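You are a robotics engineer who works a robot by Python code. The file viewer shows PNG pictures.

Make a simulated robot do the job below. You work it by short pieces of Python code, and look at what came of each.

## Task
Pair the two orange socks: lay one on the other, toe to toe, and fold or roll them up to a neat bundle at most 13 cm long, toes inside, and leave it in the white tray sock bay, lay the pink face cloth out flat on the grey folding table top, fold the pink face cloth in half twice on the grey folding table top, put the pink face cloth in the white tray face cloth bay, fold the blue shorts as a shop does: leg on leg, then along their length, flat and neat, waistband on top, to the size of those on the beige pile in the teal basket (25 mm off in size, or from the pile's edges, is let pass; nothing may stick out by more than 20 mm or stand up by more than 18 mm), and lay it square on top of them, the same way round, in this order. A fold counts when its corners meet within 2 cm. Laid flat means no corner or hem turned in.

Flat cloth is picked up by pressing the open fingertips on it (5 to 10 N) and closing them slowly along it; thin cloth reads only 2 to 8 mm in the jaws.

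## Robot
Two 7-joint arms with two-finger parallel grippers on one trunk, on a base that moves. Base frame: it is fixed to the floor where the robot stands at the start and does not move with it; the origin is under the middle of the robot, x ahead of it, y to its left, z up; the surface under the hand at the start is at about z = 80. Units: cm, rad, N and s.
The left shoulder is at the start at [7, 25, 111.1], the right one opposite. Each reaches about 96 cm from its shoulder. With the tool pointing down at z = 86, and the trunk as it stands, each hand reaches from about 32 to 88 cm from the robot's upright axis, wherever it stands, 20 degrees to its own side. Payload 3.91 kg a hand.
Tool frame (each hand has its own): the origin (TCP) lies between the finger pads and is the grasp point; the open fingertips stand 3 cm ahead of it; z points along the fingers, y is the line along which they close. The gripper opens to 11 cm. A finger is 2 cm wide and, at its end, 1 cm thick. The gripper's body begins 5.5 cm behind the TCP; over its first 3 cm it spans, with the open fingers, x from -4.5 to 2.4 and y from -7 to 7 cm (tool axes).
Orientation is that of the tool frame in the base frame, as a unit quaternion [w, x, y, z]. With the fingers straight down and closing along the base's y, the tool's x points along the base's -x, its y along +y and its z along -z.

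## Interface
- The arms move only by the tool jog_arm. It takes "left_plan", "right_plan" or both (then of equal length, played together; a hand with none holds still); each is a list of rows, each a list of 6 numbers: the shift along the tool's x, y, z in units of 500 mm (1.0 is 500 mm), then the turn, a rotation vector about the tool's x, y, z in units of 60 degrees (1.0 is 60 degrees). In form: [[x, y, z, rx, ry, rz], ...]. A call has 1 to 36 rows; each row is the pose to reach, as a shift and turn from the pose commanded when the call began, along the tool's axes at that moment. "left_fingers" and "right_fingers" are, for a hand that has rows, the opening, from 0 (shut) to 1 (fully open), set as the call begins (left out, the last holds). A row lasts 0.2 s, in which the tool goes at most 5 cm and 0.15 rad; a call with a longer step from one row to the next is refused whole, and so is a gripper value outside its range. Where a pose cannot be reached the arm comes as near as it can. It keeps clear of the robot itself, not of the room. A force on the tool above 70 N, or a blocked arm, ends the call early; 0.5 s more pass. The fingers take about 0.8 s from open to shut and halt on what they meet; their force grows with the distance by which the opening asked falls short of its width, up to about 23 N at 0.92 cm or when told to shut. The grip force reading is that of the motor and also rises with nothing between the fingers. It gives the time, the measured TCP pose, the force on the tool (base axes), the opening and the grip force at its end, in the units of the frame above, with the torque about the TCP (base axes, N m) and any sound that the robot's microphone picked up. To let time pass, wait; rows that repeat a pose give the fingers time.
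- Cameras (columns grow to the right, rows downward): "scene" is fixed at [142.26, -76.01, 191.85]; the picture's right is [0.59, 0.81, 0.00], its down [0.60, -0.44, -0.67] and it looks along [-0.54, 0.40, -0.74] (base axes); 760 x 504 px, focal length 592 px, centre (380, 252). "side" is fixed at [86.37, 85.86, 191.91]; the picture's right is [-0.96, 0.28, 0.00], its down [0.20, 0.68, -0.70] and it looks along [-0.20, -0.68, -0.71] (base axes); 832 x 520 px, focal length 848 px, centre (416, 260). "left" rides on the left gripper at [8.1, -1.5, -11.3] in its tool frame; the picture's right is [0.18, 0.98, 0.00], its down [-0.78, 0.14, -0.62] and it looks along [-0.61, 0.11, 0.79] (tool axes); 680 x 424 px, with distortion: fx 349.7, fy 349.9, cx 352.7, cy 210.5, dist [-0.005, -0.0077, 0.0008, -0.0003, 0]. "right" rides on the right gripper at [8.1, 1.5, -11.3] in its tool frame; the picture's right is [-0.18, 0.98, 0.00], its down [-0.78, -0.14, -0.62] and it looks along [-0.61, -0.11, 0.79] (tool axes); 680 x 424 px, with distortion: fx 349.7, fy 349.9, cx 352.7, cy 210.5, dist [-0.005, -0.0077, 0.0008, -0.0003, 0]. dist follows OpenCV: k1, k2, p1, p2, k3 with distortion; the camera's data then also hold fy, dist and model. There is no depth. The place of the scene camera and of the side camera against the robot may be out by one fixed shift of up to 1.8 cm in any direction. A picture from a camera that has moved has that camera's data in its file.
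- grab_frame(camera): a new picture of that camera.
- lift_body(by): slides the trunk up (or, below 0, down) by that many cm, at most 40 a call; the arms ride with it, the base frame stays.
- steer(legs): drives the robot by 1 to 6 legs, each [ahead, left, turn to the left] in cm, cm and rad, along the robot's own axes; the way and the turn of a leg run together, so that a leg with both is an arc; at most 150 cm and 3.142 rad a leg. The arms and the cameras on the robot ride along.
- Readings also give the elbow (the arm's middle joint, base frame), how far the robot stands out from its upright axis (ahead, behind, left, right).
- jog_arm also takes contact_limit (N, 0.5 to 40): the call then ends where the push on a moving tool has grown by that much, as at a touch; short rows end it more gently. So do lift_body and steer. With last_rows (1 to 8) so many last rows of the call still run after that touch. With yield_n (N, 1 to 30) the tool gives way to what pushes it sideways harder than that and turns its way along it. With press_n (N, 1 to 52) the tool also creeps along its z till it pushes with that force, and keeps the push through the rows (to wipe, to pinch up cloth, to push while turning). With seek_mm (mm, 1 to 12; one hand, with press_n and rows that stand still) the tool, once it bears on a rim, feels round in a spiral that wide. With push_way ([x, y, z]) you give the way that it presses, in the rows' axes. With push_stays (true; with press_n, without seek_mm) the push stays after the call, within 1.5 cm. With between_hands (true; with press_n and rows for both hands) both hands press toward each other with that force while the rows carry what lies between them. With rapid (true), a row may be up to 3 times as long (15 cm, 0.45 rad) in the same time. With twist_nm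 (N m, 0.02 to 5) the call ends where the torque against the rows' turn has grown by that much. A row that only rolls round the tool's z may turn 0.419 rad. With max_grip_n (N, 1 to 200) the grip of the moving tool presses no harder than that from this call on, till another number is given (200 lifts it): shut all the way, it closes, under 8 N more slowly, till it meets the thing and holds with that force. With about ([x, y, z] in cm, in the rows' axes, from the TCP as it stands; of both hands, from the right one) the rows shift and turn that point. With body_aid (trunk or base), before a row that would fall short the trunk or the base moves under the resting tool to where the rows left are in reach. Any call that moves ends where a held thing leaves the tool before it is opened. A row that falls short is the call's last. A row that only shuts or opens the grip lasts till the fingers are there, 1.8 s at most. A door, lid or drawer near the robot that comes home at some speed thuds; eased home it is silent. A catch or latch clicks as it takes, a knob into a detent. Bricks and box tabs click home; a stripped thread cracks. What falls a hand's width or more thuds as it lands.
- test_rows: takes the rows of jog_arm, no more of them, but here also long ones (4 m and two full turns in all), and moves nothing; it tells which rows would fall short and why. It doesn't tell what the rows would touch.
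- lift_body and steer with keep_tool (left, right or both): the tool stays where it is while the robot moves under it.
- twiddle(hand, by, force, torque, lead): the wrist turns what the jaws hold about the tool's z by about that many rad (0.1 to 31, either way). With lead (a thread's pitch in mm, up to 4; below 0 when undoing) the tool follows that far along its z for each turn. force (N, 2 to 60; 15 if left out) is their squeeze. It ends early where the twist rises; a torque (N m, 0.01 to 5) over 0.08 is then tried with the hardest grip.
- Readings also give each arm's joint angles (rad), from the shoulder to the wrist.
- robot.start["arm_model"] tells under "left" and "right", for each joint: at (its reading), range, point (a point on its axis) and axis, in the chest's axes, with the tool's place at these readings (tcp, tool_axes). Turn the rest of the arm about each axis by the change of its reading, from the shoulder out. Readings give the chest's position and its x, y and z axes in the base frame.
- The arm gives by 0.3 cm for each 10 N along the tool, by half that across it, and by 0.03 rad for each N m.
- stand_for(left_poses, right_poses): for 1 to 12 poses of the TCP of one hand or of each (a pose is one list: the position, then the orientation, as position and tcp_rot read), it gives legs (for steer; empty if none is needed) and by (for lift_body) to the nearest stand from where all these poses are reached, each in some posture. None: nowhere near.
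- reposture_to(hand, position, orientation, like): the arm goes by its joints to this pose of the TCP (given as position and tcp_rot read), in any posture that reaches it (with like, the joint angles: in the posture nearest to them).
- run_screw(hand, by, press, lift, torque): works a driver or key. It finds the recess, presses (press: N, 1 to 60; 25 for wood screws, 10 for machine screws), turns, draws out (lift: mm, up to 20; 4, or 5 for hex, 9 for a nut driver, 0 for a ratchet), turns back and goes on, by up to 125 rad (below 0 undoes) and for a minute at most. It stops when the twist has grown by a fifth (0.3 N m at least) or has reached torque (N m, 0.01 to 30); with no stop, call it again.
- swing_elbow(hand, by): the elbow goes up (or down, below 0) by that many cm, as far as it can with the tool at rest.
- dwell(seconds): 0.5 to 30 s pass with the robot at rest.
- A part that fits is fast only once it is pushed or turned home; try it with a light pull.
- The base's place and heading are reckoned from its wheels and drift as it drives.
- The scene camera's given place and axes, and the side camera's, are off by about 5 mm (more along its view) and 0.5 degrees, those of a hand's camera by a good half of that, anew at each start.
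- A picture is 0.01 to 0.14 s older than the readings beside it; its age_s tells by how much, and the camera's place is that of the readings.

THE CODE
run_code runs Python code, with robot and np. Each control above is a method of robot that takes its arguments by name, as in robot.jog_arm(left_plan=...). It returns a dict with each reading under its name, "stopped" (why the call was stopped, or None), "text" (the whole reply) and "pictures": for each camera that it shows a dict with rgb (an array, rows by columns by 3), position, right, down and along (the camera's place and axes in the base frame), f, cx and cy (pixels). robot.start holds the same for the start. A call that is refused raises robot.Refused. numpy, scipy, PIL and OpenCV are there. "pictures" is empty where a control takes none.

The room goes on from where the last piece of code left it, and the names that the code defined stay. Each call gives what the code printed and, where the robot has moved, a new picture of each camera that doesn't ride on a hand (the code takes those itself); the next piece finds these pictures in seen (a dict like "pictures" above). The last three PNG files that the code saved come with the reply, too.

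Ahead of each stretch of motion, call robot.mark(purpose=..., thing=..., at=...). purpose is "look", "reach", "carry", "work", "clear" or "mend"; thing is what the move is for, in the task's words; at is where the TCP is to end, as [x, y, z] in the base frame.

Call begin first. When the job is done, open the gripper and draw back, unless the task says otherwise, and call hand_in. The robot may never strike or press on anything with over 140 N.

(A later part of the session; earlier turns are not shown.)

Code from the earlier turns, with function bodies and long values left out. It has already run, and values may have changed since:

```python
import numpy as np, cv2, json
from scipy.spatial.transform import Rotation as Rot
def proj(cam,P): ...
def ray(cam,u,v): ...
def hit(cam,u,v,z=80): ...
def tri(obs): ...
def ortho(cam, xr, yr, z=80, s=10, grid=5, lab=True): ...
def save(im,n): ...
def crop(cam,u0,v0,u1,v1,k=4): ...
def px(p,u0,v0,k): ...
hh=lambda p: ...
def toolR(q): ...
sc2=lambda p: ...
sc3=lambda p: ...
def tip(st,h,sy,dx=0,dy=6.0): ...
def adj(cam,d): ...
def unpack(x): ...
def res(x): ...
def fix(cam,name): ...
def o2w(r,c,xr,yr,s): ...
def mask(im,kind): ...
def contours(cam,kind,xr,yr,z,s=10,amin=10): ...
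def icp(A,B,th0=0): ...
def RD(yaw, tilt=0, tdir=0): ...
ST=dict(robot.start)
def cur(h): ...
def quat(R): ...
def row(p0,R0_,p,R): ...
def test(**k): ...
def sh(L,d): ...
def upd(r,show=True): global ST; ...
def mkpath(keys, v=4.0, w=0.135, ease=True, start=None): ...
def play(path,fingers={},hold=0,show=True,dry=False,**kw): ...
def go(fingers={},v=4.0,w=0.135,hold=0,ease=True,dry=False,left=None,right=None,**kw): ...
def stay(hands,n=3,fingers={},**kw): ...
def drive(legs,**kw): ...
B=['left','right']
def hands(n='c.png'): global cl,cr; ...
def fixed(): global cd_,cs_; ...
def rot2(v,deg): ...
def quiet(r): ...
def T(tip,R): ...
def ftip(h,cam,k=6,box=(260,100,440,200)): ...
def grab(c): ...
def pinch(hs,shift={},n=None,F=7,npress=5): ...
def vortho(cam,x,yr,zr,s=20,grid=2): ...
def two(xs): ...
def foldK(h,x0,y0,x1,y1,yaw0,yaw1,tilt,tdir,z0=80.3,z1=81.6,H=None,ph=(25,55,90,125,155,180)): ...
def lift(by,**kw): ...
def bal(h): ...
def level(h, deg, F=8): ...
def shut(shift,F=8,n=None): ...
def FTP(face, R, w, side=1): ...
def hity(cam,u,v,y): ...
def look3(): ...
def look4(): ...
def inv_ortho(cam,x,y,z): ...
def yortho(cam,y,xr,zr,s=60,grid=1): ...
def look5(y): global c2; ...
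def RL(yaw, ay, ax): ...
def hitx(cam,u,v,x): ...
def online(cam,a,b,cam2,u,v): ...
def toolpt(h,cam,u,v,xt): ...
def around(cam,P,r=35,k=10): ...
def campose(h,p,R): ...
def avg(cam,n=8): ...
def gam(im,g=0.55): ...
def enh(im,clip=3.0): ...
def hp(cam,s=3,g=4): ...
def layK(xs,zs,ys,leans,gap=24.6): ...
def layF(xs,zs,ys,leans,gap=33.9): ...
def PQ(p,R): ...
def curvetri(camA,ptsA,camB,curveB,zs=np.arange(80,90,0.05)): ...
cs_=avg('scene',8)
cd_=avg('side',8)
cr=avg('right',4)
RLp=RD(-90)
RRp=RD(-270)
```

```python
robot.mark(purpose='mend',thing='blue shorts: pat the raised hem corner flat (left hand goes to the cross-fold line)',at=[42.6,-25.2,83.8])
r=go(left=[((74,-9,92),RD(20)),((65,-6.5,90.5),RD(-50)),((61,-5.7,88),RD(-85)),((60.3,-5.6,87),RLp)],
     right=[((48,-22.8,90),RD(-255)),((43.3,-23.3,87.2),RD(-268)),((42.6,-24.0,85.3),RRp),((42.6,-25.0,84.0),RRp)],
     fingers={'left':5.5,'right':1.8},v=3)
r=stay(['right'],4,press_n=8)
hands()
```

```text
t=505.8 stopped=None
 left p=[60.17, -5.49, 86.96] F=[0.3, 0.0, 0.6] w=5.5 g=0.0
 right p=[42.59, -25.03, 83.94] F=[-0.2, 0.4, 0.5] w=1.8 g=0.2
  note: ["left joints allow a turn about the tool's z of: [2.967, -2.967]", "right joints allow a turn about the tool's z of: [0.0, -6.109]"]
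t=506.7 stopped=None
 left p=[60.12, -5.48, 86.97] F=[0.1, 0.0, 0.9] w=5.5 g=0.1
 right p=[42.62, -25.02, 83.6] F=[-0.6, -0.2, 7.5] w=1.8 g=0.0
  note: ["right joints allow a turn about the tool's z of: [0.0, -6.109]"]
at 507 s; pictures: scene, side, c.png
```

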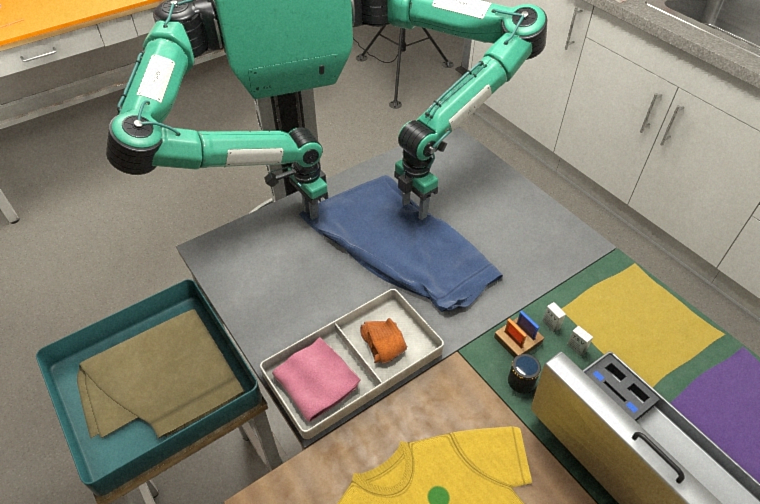

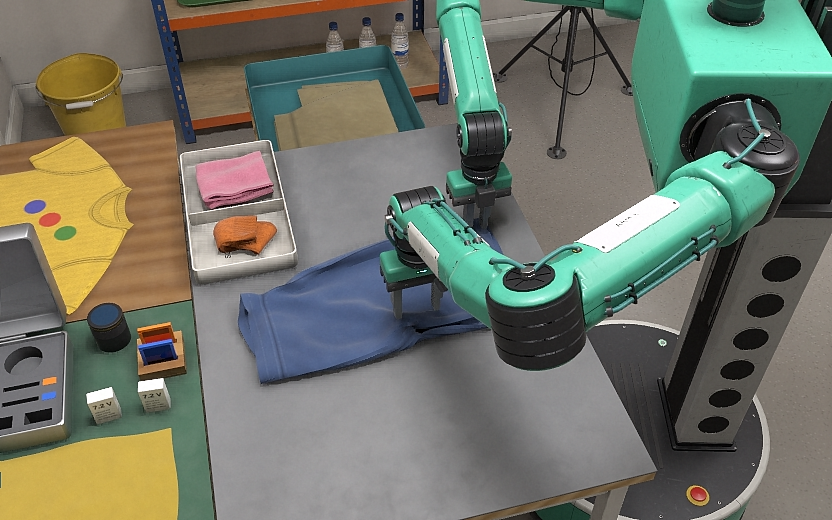

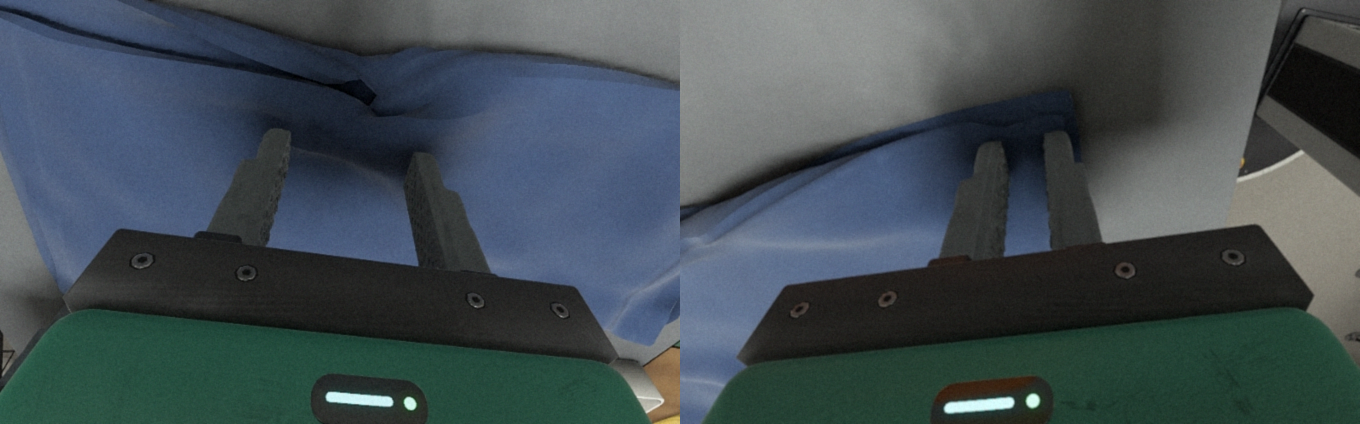

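```python
robot.mark(purpose='reach',thing='blue shorts: outer end of the cross-fold line',at=[60.2,-19.8,84])
r=go(right=[((43.2,-24.8,86.5),RRp),((52,-22,88.5),RRp),((59.5,-20,88),RRp),((60.2,-19.8,87.2),RRp)],fingers={},v=3.5)
hands(); cl=avg('left',4); cr=avg('right',4); cs_=avg('scene',4); cd_=avg('side',4)
save(np.hstack([ortho(hp(cl,4,2),(42,78),(-16,6),80.8,22),ortho(hp(cr,4,2),(38,74),(-32,-10),80.8,22)]),'a.png')
save(crop(hp(cs_,2,2.5),290,165,440,300,7),'b.png')
```

```text
t=508.7 stopped=None
 left p=[60.14, -5.47, 86.96] F=[0.2, -0.1, 0.7] w=5.5 g=0.1
 right p=[60.24, -19.81, 87.11] F=[-0.3, 0.2, 0.1] w=1.8 g=0.1
  note: ["right joints allow a turn about the tool's z of: [0.349, -5.585]"]
at 509 s; pictures: scene, side, c.png, a.png, b.png
```

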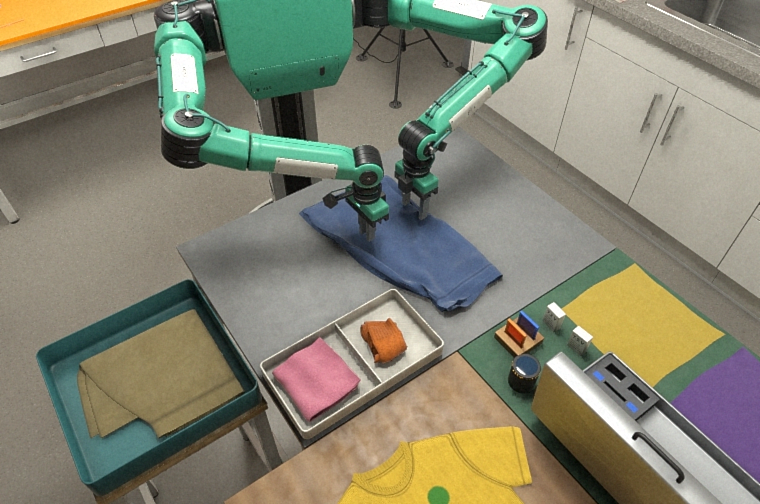

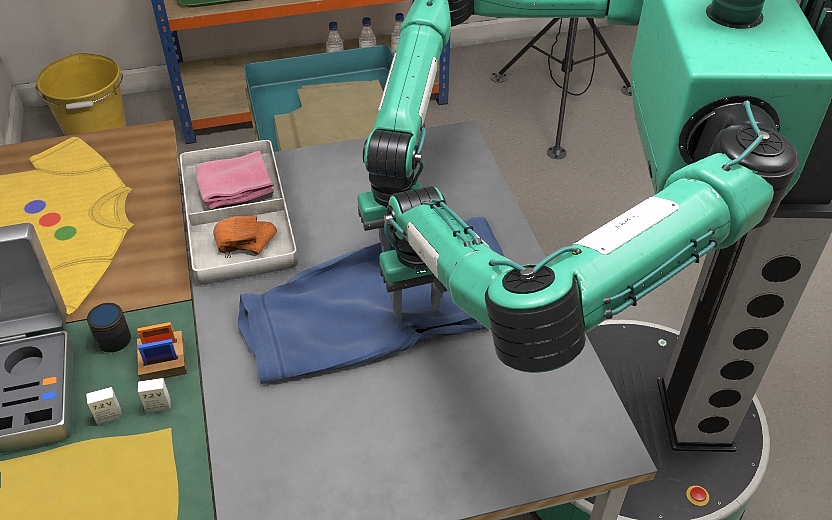

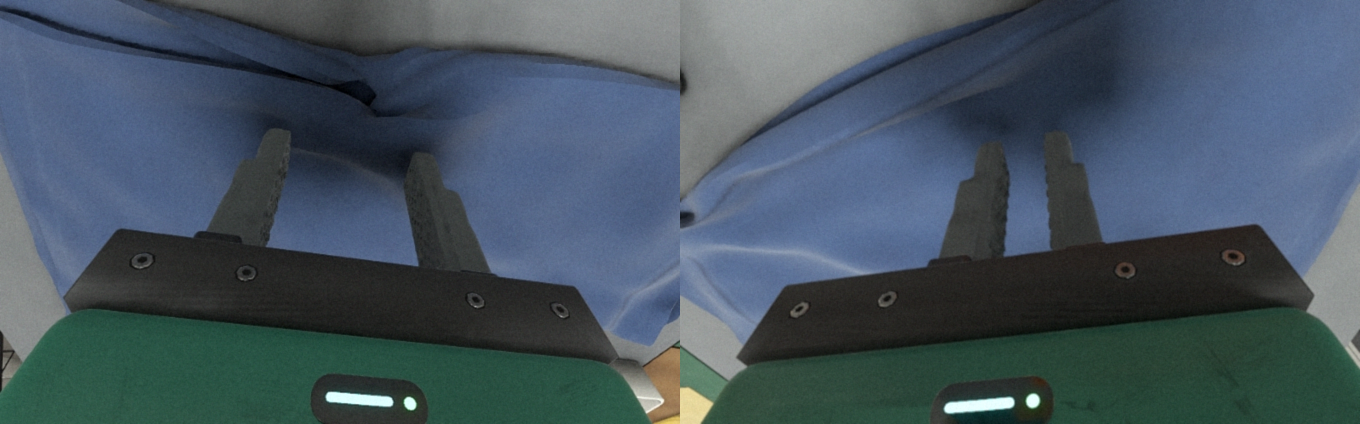

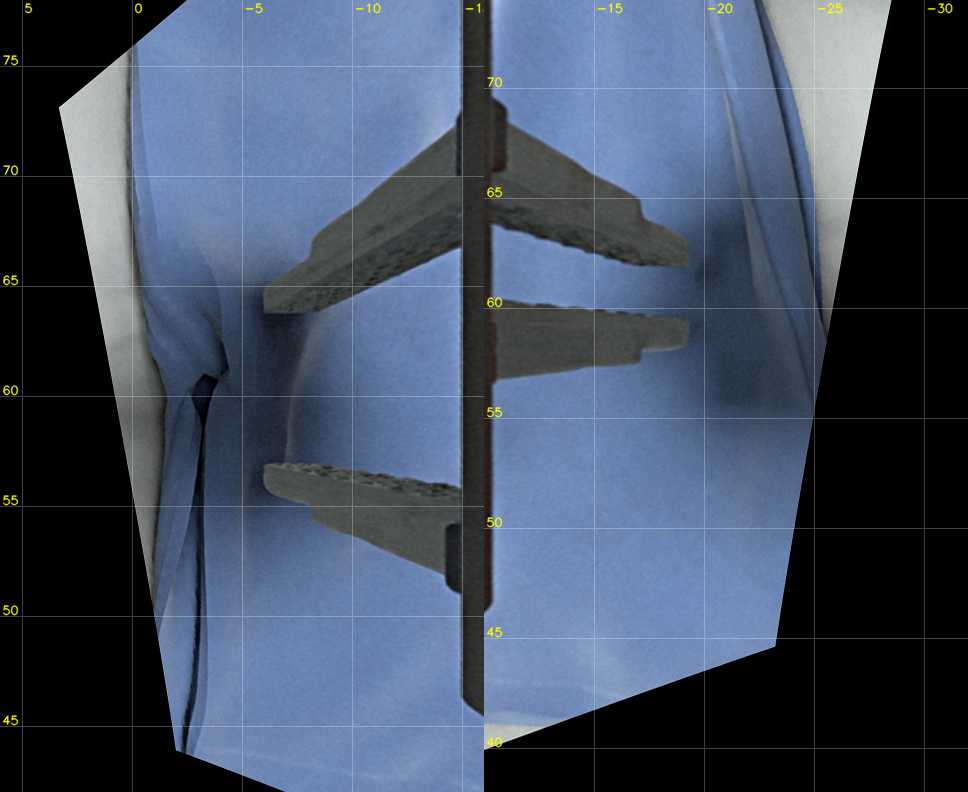

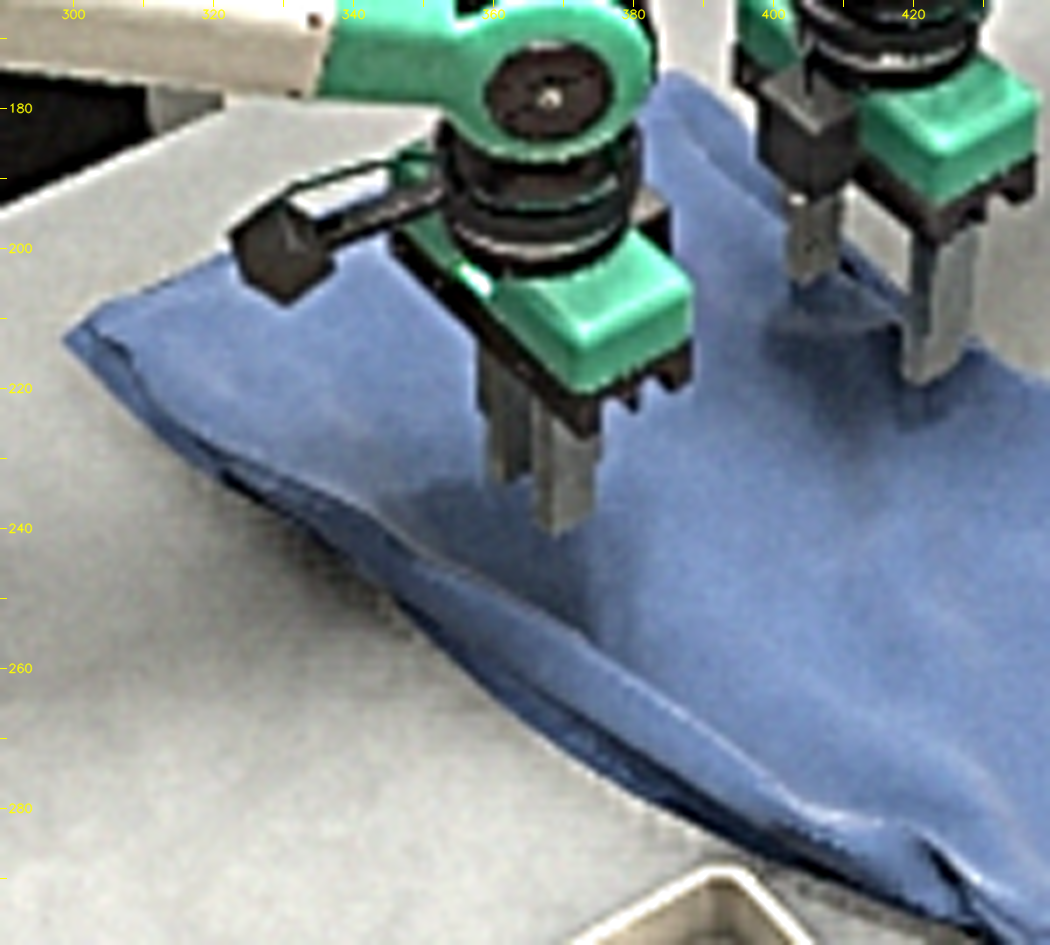

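```python
robot.mark(purpose='reach',thing='blue shorts: pinch all plies on the cross-fold line',at=[60.2,-5.0,83.4])
RLp=RD(-88.5); RRp=RD(-268.5)
r=go(left=[((60.2,-6.3,85.6),RLp),((60.2,-5.7,83.6),RLp)],right=[((60.6,-20.2,85.9),RRp),((60.7,-21.1,83.85),RRp)],fingers={'right':5.5},v=0.9)
path={'left':[(np.array([60.2,-5.7+0.6*min(1,i/4),83.6]),RLp) for i in range(1,6)],'right':[(np.array([60.7,-21.1-0.7*min(1,i/4),83.85]),RRp) for i in range(1,6)]}
r=play(path,press_n=3)
r=stay(B,5,press_n=9,push_stays=True)
print(bal('left'),bal('right'))
hands()
```

```text
t=510.2 stopped=None
 left p=[60.04, -5.59, 83.55] F=[0.3, -0.9, 1.5] w=5.5 g=0.0
 right p=[60.71, -21.08, 83.79] F=[0.3, 0.5, 0.7] w=5.5 g=0.0
  note: ["left joints allow a turn about the tool's z of: [2.967, -2.967]", "right joints allow a turn about the tool's z of: [0.349, -5.585]"]
t=511.6 stopped=None
 left p=[60.04, -5.03, 83.48] F=[0.5, -2.3, 3.3] w=5.5 g=0.1
 right p=[60.73, -21.72, 83.68] F=[0.7, 2.3, 2.0] w=5.5 g=0.1
  note: ["left joints allow a turn about the tool's z of: [2.967, -2.967]", "right joints allow a turn about the tool's z of: [0.349, -5.411]"]
t=512.8 stopped=None
 left p=[60.05, -5.06, 83.37] F=[0.9, -1.2, 9.6] w=5.5 g=0.0
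 right p=[60.73, -21.73, 83.56] F=[0.0, 2.8, 8.6] w=5.5 g=0.1
  note: ["left joints allow a turn about the tool's z of: [2.967, -2.967]", "right joints allow a turn about the tool's z of: [0.349, -5.411]"]
(array([ 0.2 , -1.01]), array([1.  , 0.03, 0.  ])) (array([ 0.31, -0.35]), array([-1.  , -0.03,  0.  ]))
at 513 s; pictures: scene, side, c.png
```

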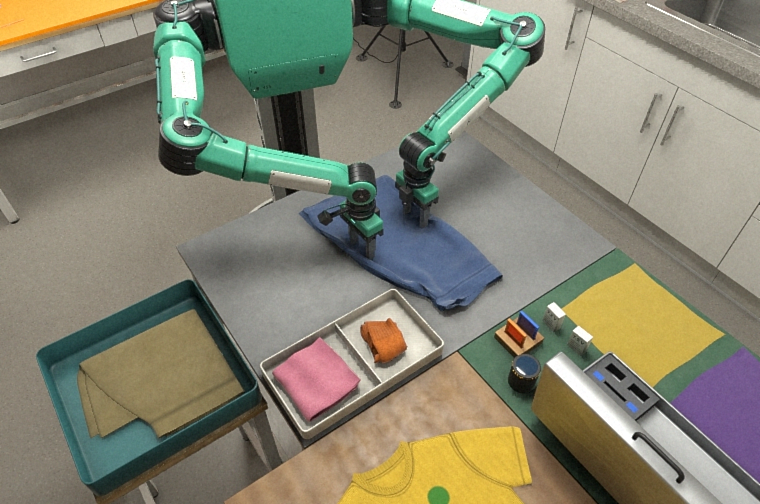

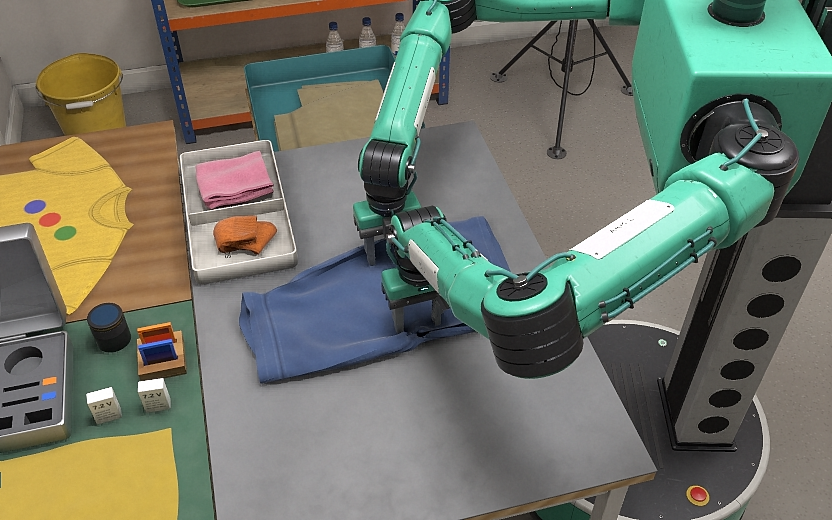

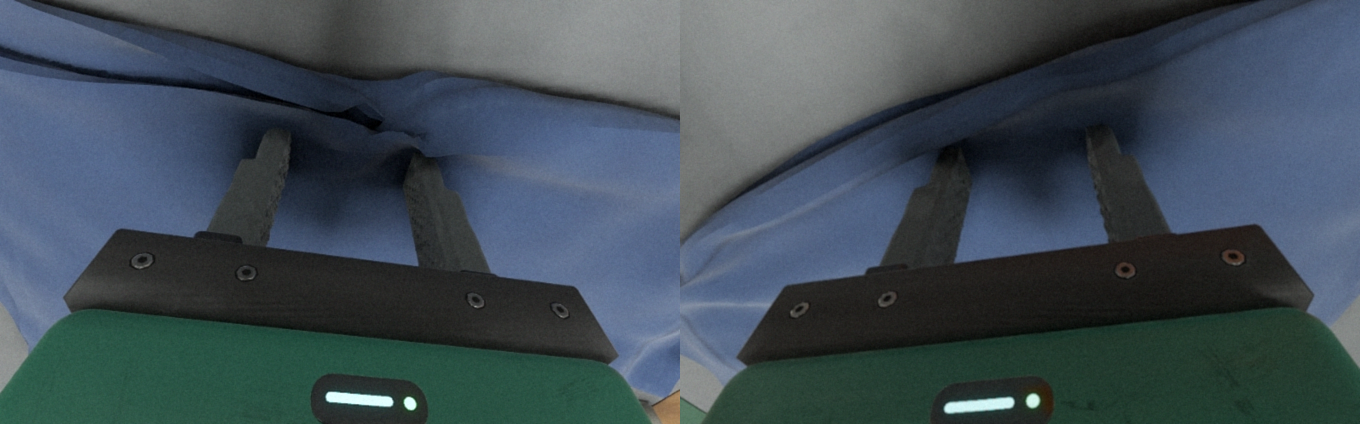

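```python
robot.mark(purpose='work',thing='blue shorts: pinch up the cross-fold line',at=[60.1,-5.2,83.4])
r=shut({'left':(0,-0.15,0),'right':(0,0.15,0)},F=8.5,n=11)
r=stay(B,5,fingers={'left':0,'right':0},press_n=7,max_grip_n=200)
hands()
```

```text
t=519.0 stopped=None
 left p=[60.06, -5.09, 83.39] F=[0.1, -0.2, 7.3] w=1.43 g=6.3
 right p=[60.79, -21.62, 83.66] F=[1.2, 0.7, 9.7] w=1.5 g=5.7
  note: ["left joints allow a turn about the tool's z of: [2.967, -2.967]", "right joints allow a turn about the tool's z of: [0.349, -5.411]"]
t=520.2 stopped=None
 left p=[60.07, -5.11, 83.42] F=[0.2, -0.7, 7.2] w=1.0 g=22.8
 right p=[60.8, -21.63, 83.71] F=[1.4, 1.4, 7.7] w=0.97 g=22.9
  note: ["left joints allow a turn about the tool's z of: [2.967, -2.967]", "right joints allow a turn about the tool's z of: [0.349, -5.411]"]
at 520 s; pictures: scene, side, c.png
```

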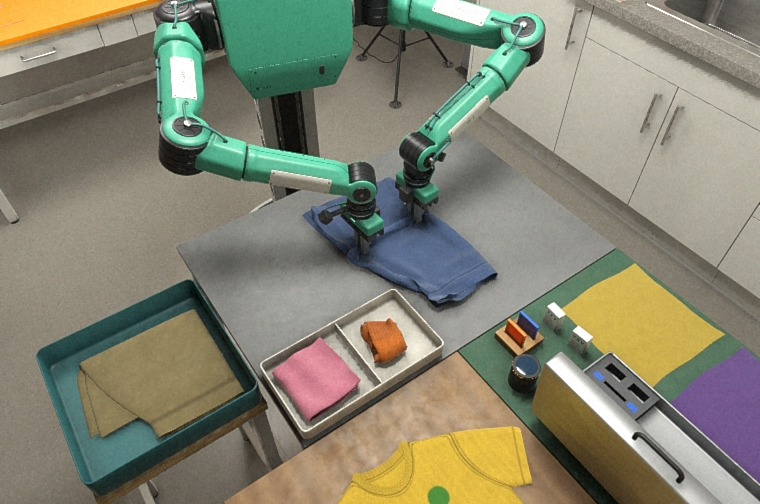

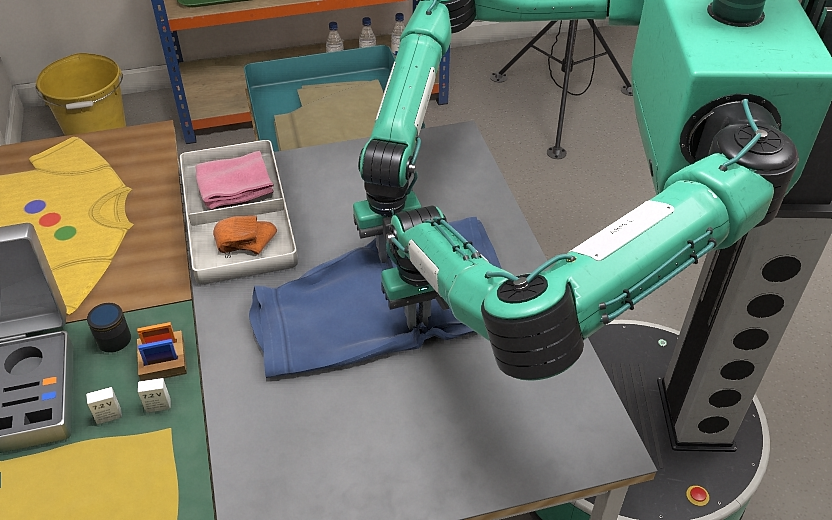

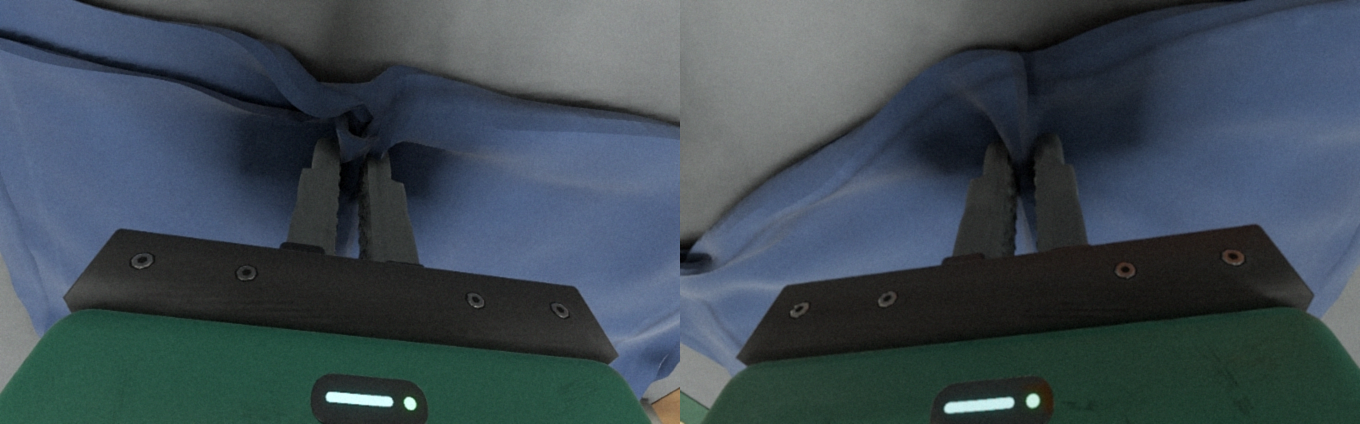

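```python
robot.mark(purpose='work',thing='blue shorts: lift by the cross-fold line so that the halves fold together',at=[60.1,-5.2,111])
r=go(left=[((60.2,-5.3,93),RLp)],right=[((60.7,-21.6,93.25),RRp)],v=1.6)
hands(); fixed()
u,v=proj(cs_,np.array([62,-14,84.])).astype(int); a=crop(hp(cs_,2,2.5),u-85,v-65,u+95,v+75,5)
save(a,'a.png')
```

```text
t=522.8 stopped=None
 left p=[60.17, -5.41, 92.9] F=[0.5, -0.4, -0.4] w=0.88 g=20.0
 right p=[60.58, -21.6, 93.09] F=[0.1, -0.3, -0.9] w=0.93 g=21.3
  note: ["left joints allow a turn about the tool's z of: [2.967, -2.967]", "right joints allow a turn about the tool's z of: [0.349, -5.585]"]
at 523 s; pictures: scene, side, c.png, a.png
```

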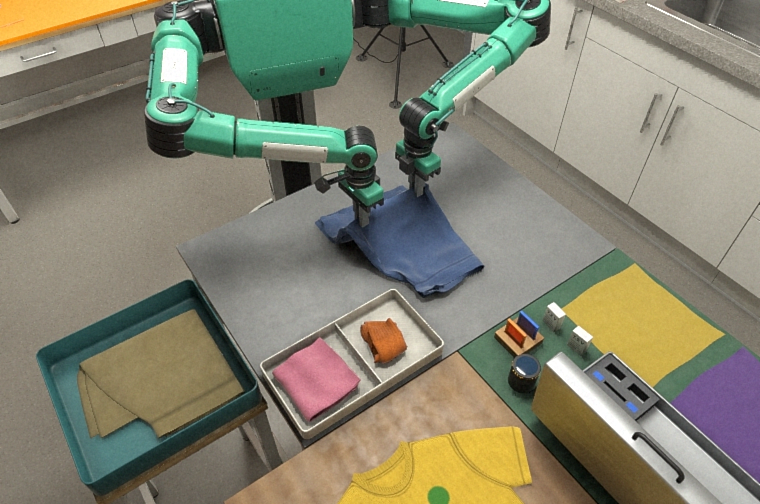

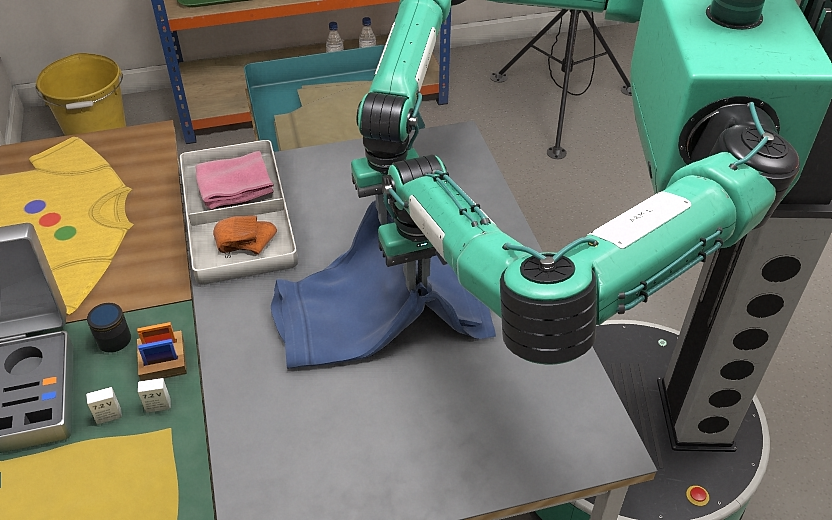

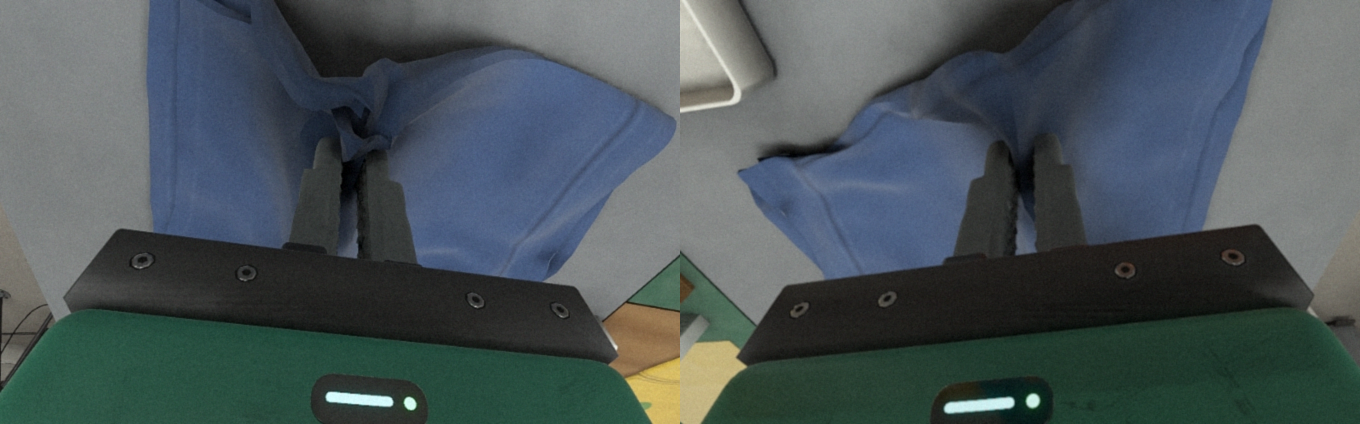

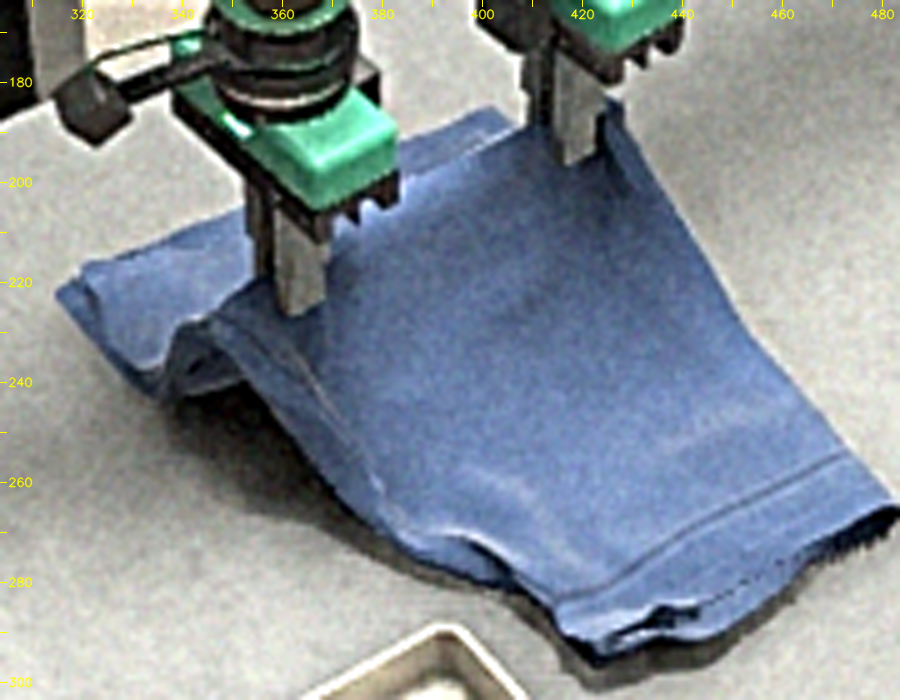

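```python
r=go(left=[((60.2,-5.3,111),RLp)],right=[((60.7,-21.6,111.25),RRp)],v=2.2)
hands(); cs_=avg('scene',4); cd_=avg('side',4)
u,v=proj(cs_,np.array([62,-14,96.])).astype(int); a=crop(hp(cs_,2,2.5),u-70,v-75,u+70,v+75,5)
u,v=proj(cd_,np.array([62,-10,96.])).astype(int); b=crop(hp(cd_,2,2.5),u-70,v-75,u+70,v+75,5)
save(np.hstack([a,b]),'a.png')
```

```text
t=525.7 stopped=None
 left p=[60.17, -5.39, 110.86] F=[0.4, -0.2, -0.9] w=0.88 g=20.1
 right p=[60.63, -21.64, 111.06] F=[-0.2, 0.2, -1.3] w=0.93 g=21.4
  note: ["left joints allow a turn about the tool's z of: [2.967, -3.316]", "right joints allow a turn about the tool's z of: [0.524, -5.585]"]
at 528 s; pictures: scene, side, c.png, a.png
```

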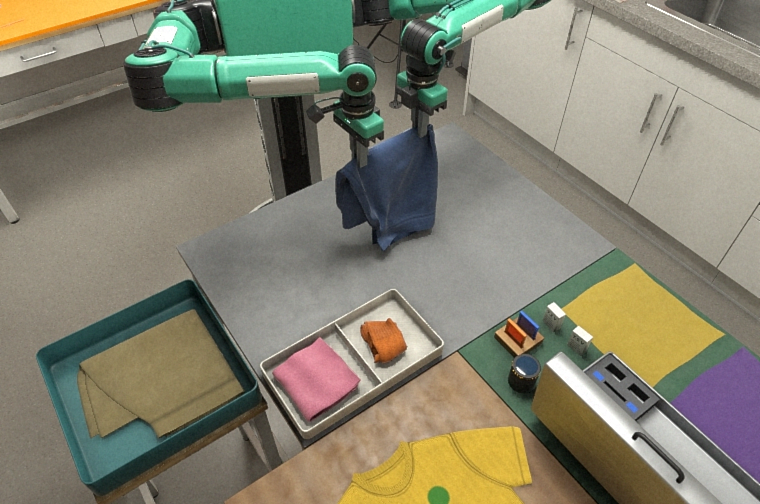

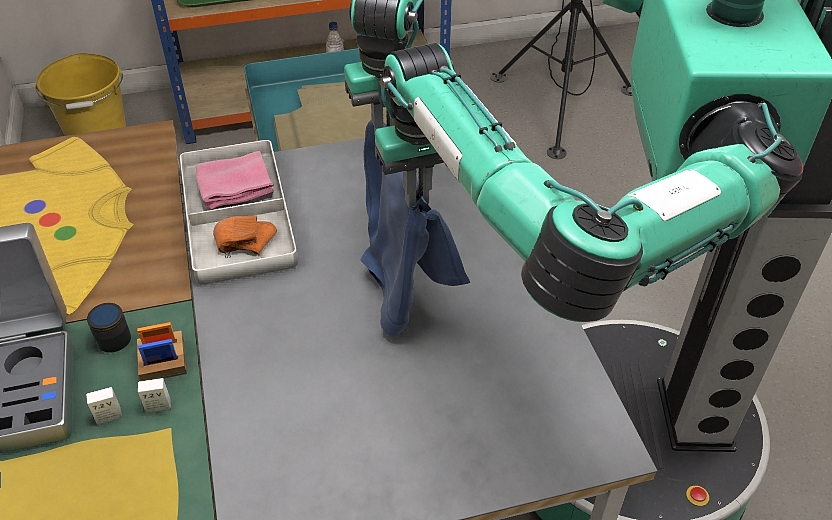

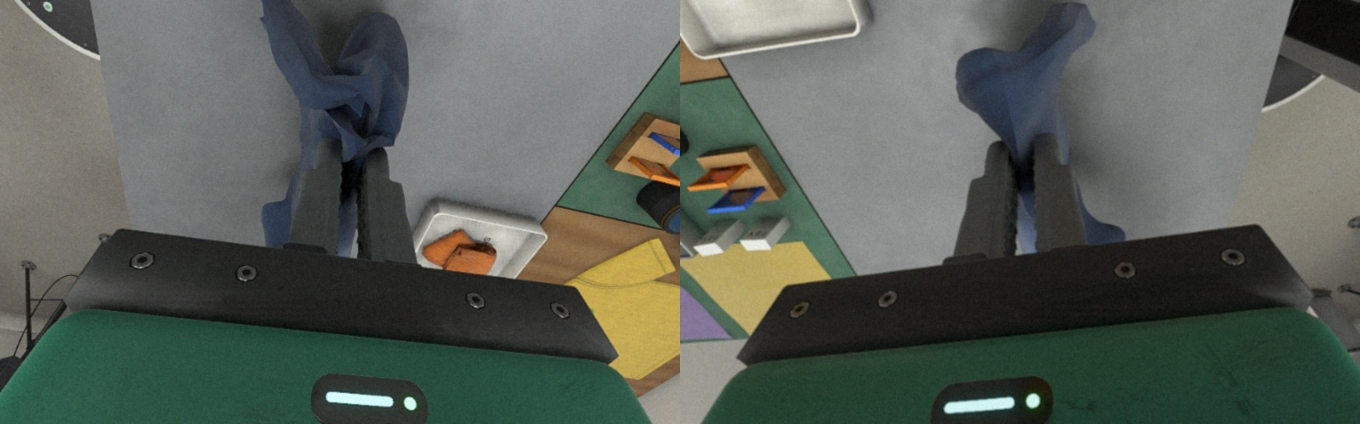

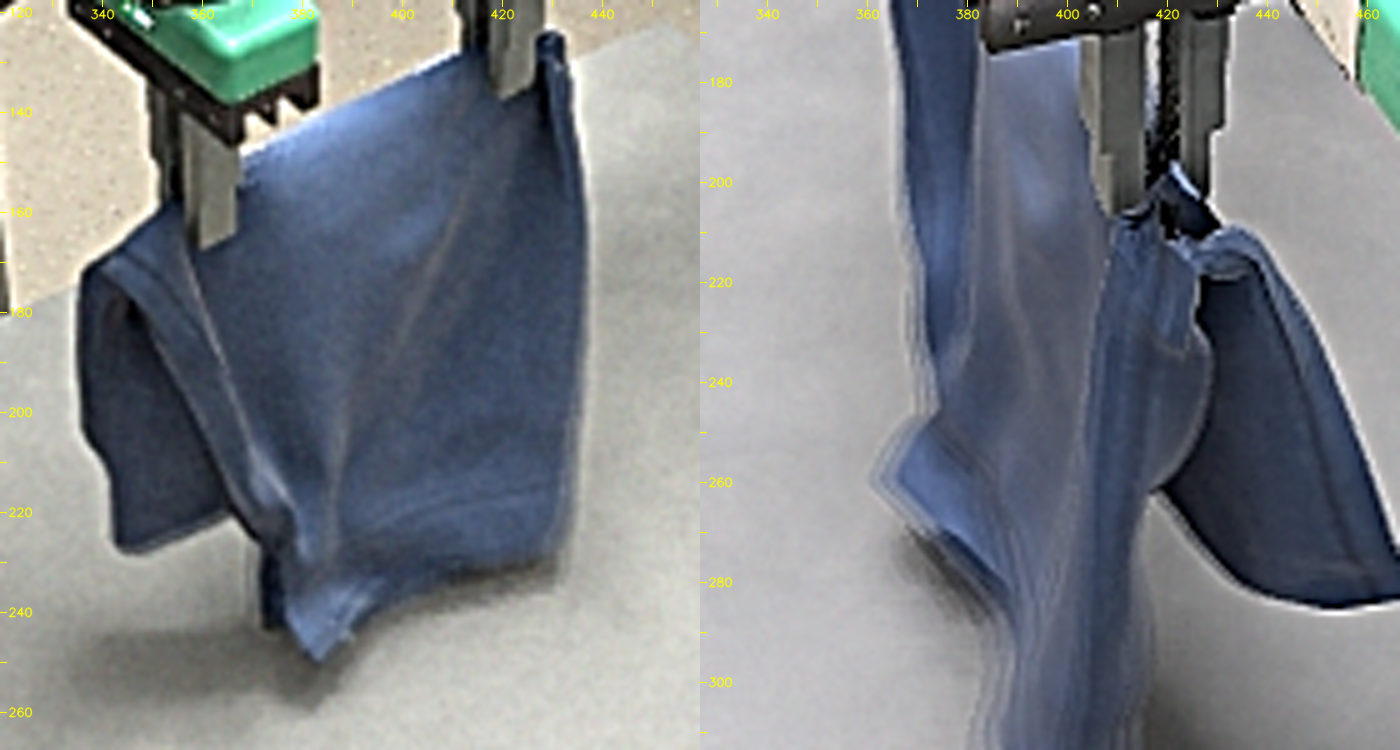

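```python
cs_=avg('scene',6); cd_=avg('side',6); cl=avg('left',4); cr=avg('right',4)
def G(c,g=0.7): 
    d=dict(c); d['rgb']=gam(c['rgb'],g); return d
a=crop(hp(cs_,2,2.5),325,115,450,260,6)
b=crop(hp(cd_,2,2.5),350,165,485,345,5)
save(a,'a.png'); save(b,'b.png')
save(np.hstack([crop(hp(cl,3,2.5),240,0,430,260,3),crop(hp(cr,3,2.5),260,0,460,260,3)]),'c.png')
```

```text
at 529 s; pictures: a.png, b.png, c.png
```

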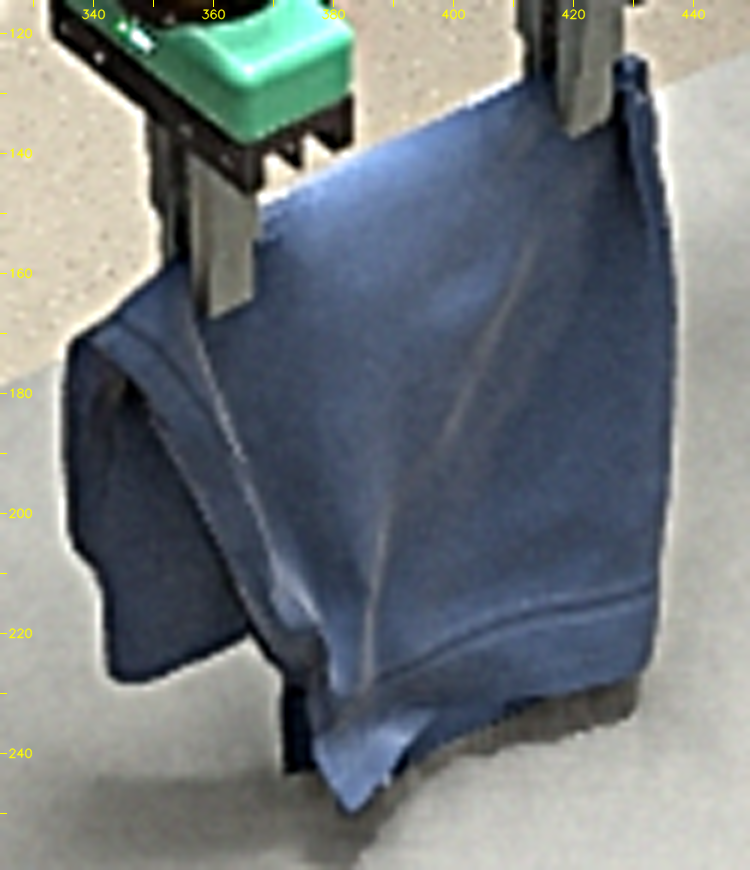

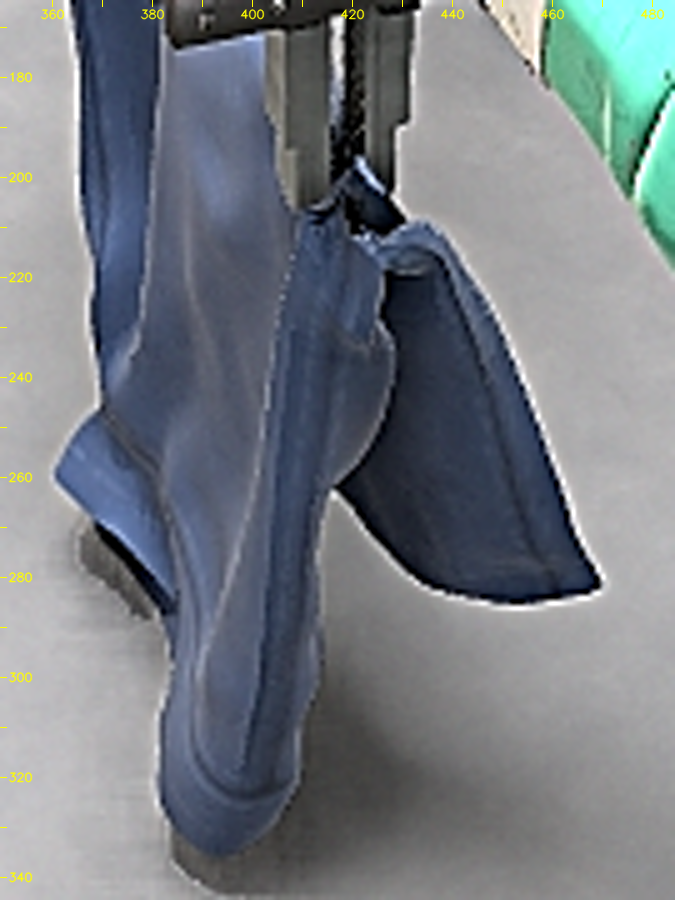

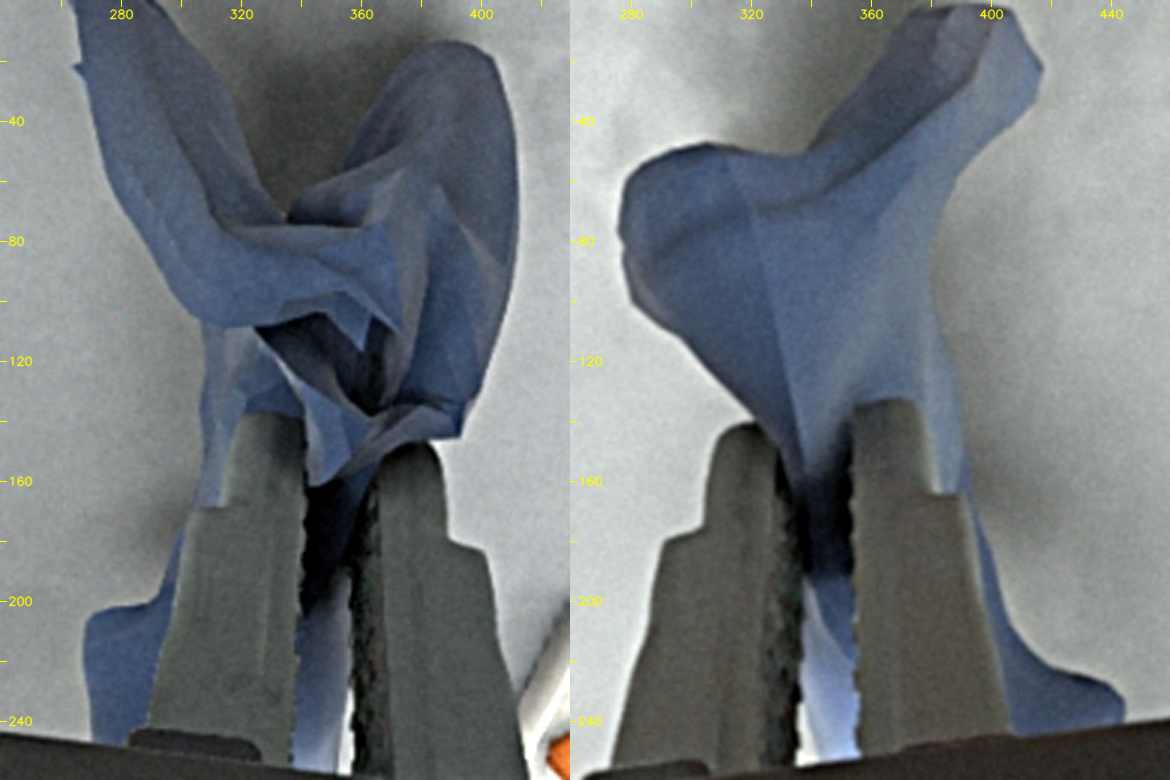

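```python
print('waist outer upper',tri([(cs_,382.5,250),(cd_,360,259)]))
print('waist centre',tri([(cs_,432,226),(cd_,394,335)]))
print('waist outer lower',hitx(cs_,372.5,243,61),hitx(cs_,372.5,243,62.5))
print('inner hem',tri([(cr,444,238),(cd_,470,281)]), [np.round(hit(cd_,470,281,z),1) for z in (89,90,91,92)])
print('outer hem',tri([(cs_,343,227),(cl,269,206)]),tri([(cs_,343,227),(cr,400,3)]),[np.round(hit(cs_,343,227,z),1) for z in (87,88,89,90)])
print('outer edge bump',tri([(cs_,336,204),(cr,417,23)]))
print('outer fold end',[np.round(hitx(cs_,337,171,x),1) for x in (59,60,61)])
for uv in [(440,283),(425,272),(417,262)]: print([np.round(hit(cd_,*uv,z),1) for z in (89,90)])
print(ST['robot x, y, heading'],ST['chest position'])
```

```text
waist outer upper (array([ 66.36179144, -19.40901059,  83.74844644]), [0.08, 0.08])
waist centre (array([64.88411876, -2.85198452, 80.99373059]), [0.28, 0.28])
waist outer lower [ 61.         -18.60570094  81.09585855] [ 62.5        -19.66508939  83.10037374]
inner hem (array([52.72069905, -0.96430998, 92.66639164]), [0.22, 0.22]) [array([51.2, -4.2, 89. ]), array([51.6, -3.4, 90. ]), array([51.9, -2.5, 91. ]), array([52.3, -1.6, 92. ])]
outer hem (array([ 55.03082774, -24.60137803,  86.84881551]), [1.53, 1.53]) (array([ 55.77675457, -24.09816148,  85.76383197]), [0.36, 0.36]) [array([ 56.9, -24.4,  87. ]), array([ 57.8, -24.9,  88. ]), array([ 58.6, -25.4,  89. ]), array([ 59.4, -25.9,  90. ])]
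outer edge bump (array([ 55.02955061, -24.31083339,  93.27342982]), [0.34, 0.34])
outer fold end [array([ 59. , -26.2, 107. ]), array([ 60. , -26.7, 108. ]), array([ 61. , -27.3, 109. ])]
[array([56.1, -5.2, 89. ]), array([56.4, -4.3, 90. ])]
[array([57.8, -8.3, 89. ]), array([58. , -7.3, 90. ])]
[array([ 58.4, -10.9,  89. ]), array([58.7, -9.9, 90. ])]
[5.28, -8.21, -0.313] [6.0, -8.29, 118.43]
at 529 s; pictures: none, as the robot has not moved
```

```python
# rim points: scene vs side
print('far-right',tri([(cs_,83,480),(cd_,245.3,65.5)]))
print('near-right',tri([(cs_,37.5,352.5),(cd_,387,45.5)]))
for z in (78.8,79.5):
    print(z,'far rim',np.round([hit(cs_,*uv,z) for uv in [(100,479.5),(170,437),(245,394)]],1).tolist(),'near rim',np.round([hit(cs_,*uv,z) for uv in [(50,347),(120,311.5),(182,281)]],1).tolist(),'left rim',np.round([hit(cs_,*uv,z) for uv in [(198,287),(254,373)]],1).tolist())
def Rz(a): return Rot.from_euler('z',a).as_matrix()
def tocur(p,R,base,dz=0):
    b0=ST['robot x, y, heading']; M=Rz(b0[2]-base[2])
    q=M@(np.array(p,float)-np.array([base[0],base[1],0]))+np.array([b0[0],b0[1],-dz]); return q,M@R
def pair(x,y,z,tilt,rot=-0.8,sep=16.3):
    # x,y,z: left fingertips; rot: direction of the fold line (deg)
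    a=np.radians(rot); d=np.array([np.sin(a),-np.cos(a),0])
    l=np.array([x,y,z]); r=l+sep*d+np.array([0,0,0.25])
    return T(l,RD(-90+rot,tilt,rot)),T(r,RD(-270+rot,tilt,rot))
K=[(62,-67.6,109,0),(76,-67.6,109,18),(86.5,-67.6,104,30),(87,-67.6,94,30),(84,-67.6,89,30),(70,-67.6,86,30),(55,-67.6,83,30),(48.5,-67.6,75,27),(47.5,-67.6,74,0),(47.5,-67.6,85,0)]
for base,dz in [((7,-68,-0.36),0),((7,-66,-0.45),0),((6,-70,-0.313),0),((7,-62,-0.313),0),((7,-68,-0.36),-6)]:
    P=[pair(*k) for k in K]
    print(base,dz)
    go(left=[tocur(*p[0],base,dz) for p in P],right=[tocur(*p[1],base,dz) for p in P],dry=True)
```

```text
far-right (array([ 76.34709064, -96.05469579,  78.89110202]), [0.48, 0.48])
near-right (array([ 41.72990324, -95.28706109,  78.61753752]), [0.1, 0.1])
78.8 far rim [[77.6, -93.7, 78.8], [77.5, -79.7, 78.8], [77.9, -63.5, 78.8]] near rim [[42.2, -92.6, 78.8], [42.0, -76.8, 78.8], [42.1, -61.5, 78.8]] left rim [[46.0, -59.2, 78.8], [74.6, -59.6, 78.8]]
79.5 far rim [[78.0, -93.5, 79.5], [77.9, -79.7, 79.5], [78.3, -63.6, 79.5]] near rim [[42.8, -92.5, 79.5], [42.6, -76.8, 79.5], [42.7, -61.6, 79.5]] left rim [[46.6, -59.3, 79.5], [75.1, -59.7, 79.5]]
(7, -68, -0.36) 0
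29 rows: every row is in reach
(7, -66, -0.45) 0
30 rows: every row is in reach
(6, -70, -0.313) 0
29 rows: every row is in reach
(7, -62, -0.313) 0
31 rows: every row is in reach
(7, -68, -0.36) -6
30 rows: every row is in reach
at 529 s; pictures: scene, side
```

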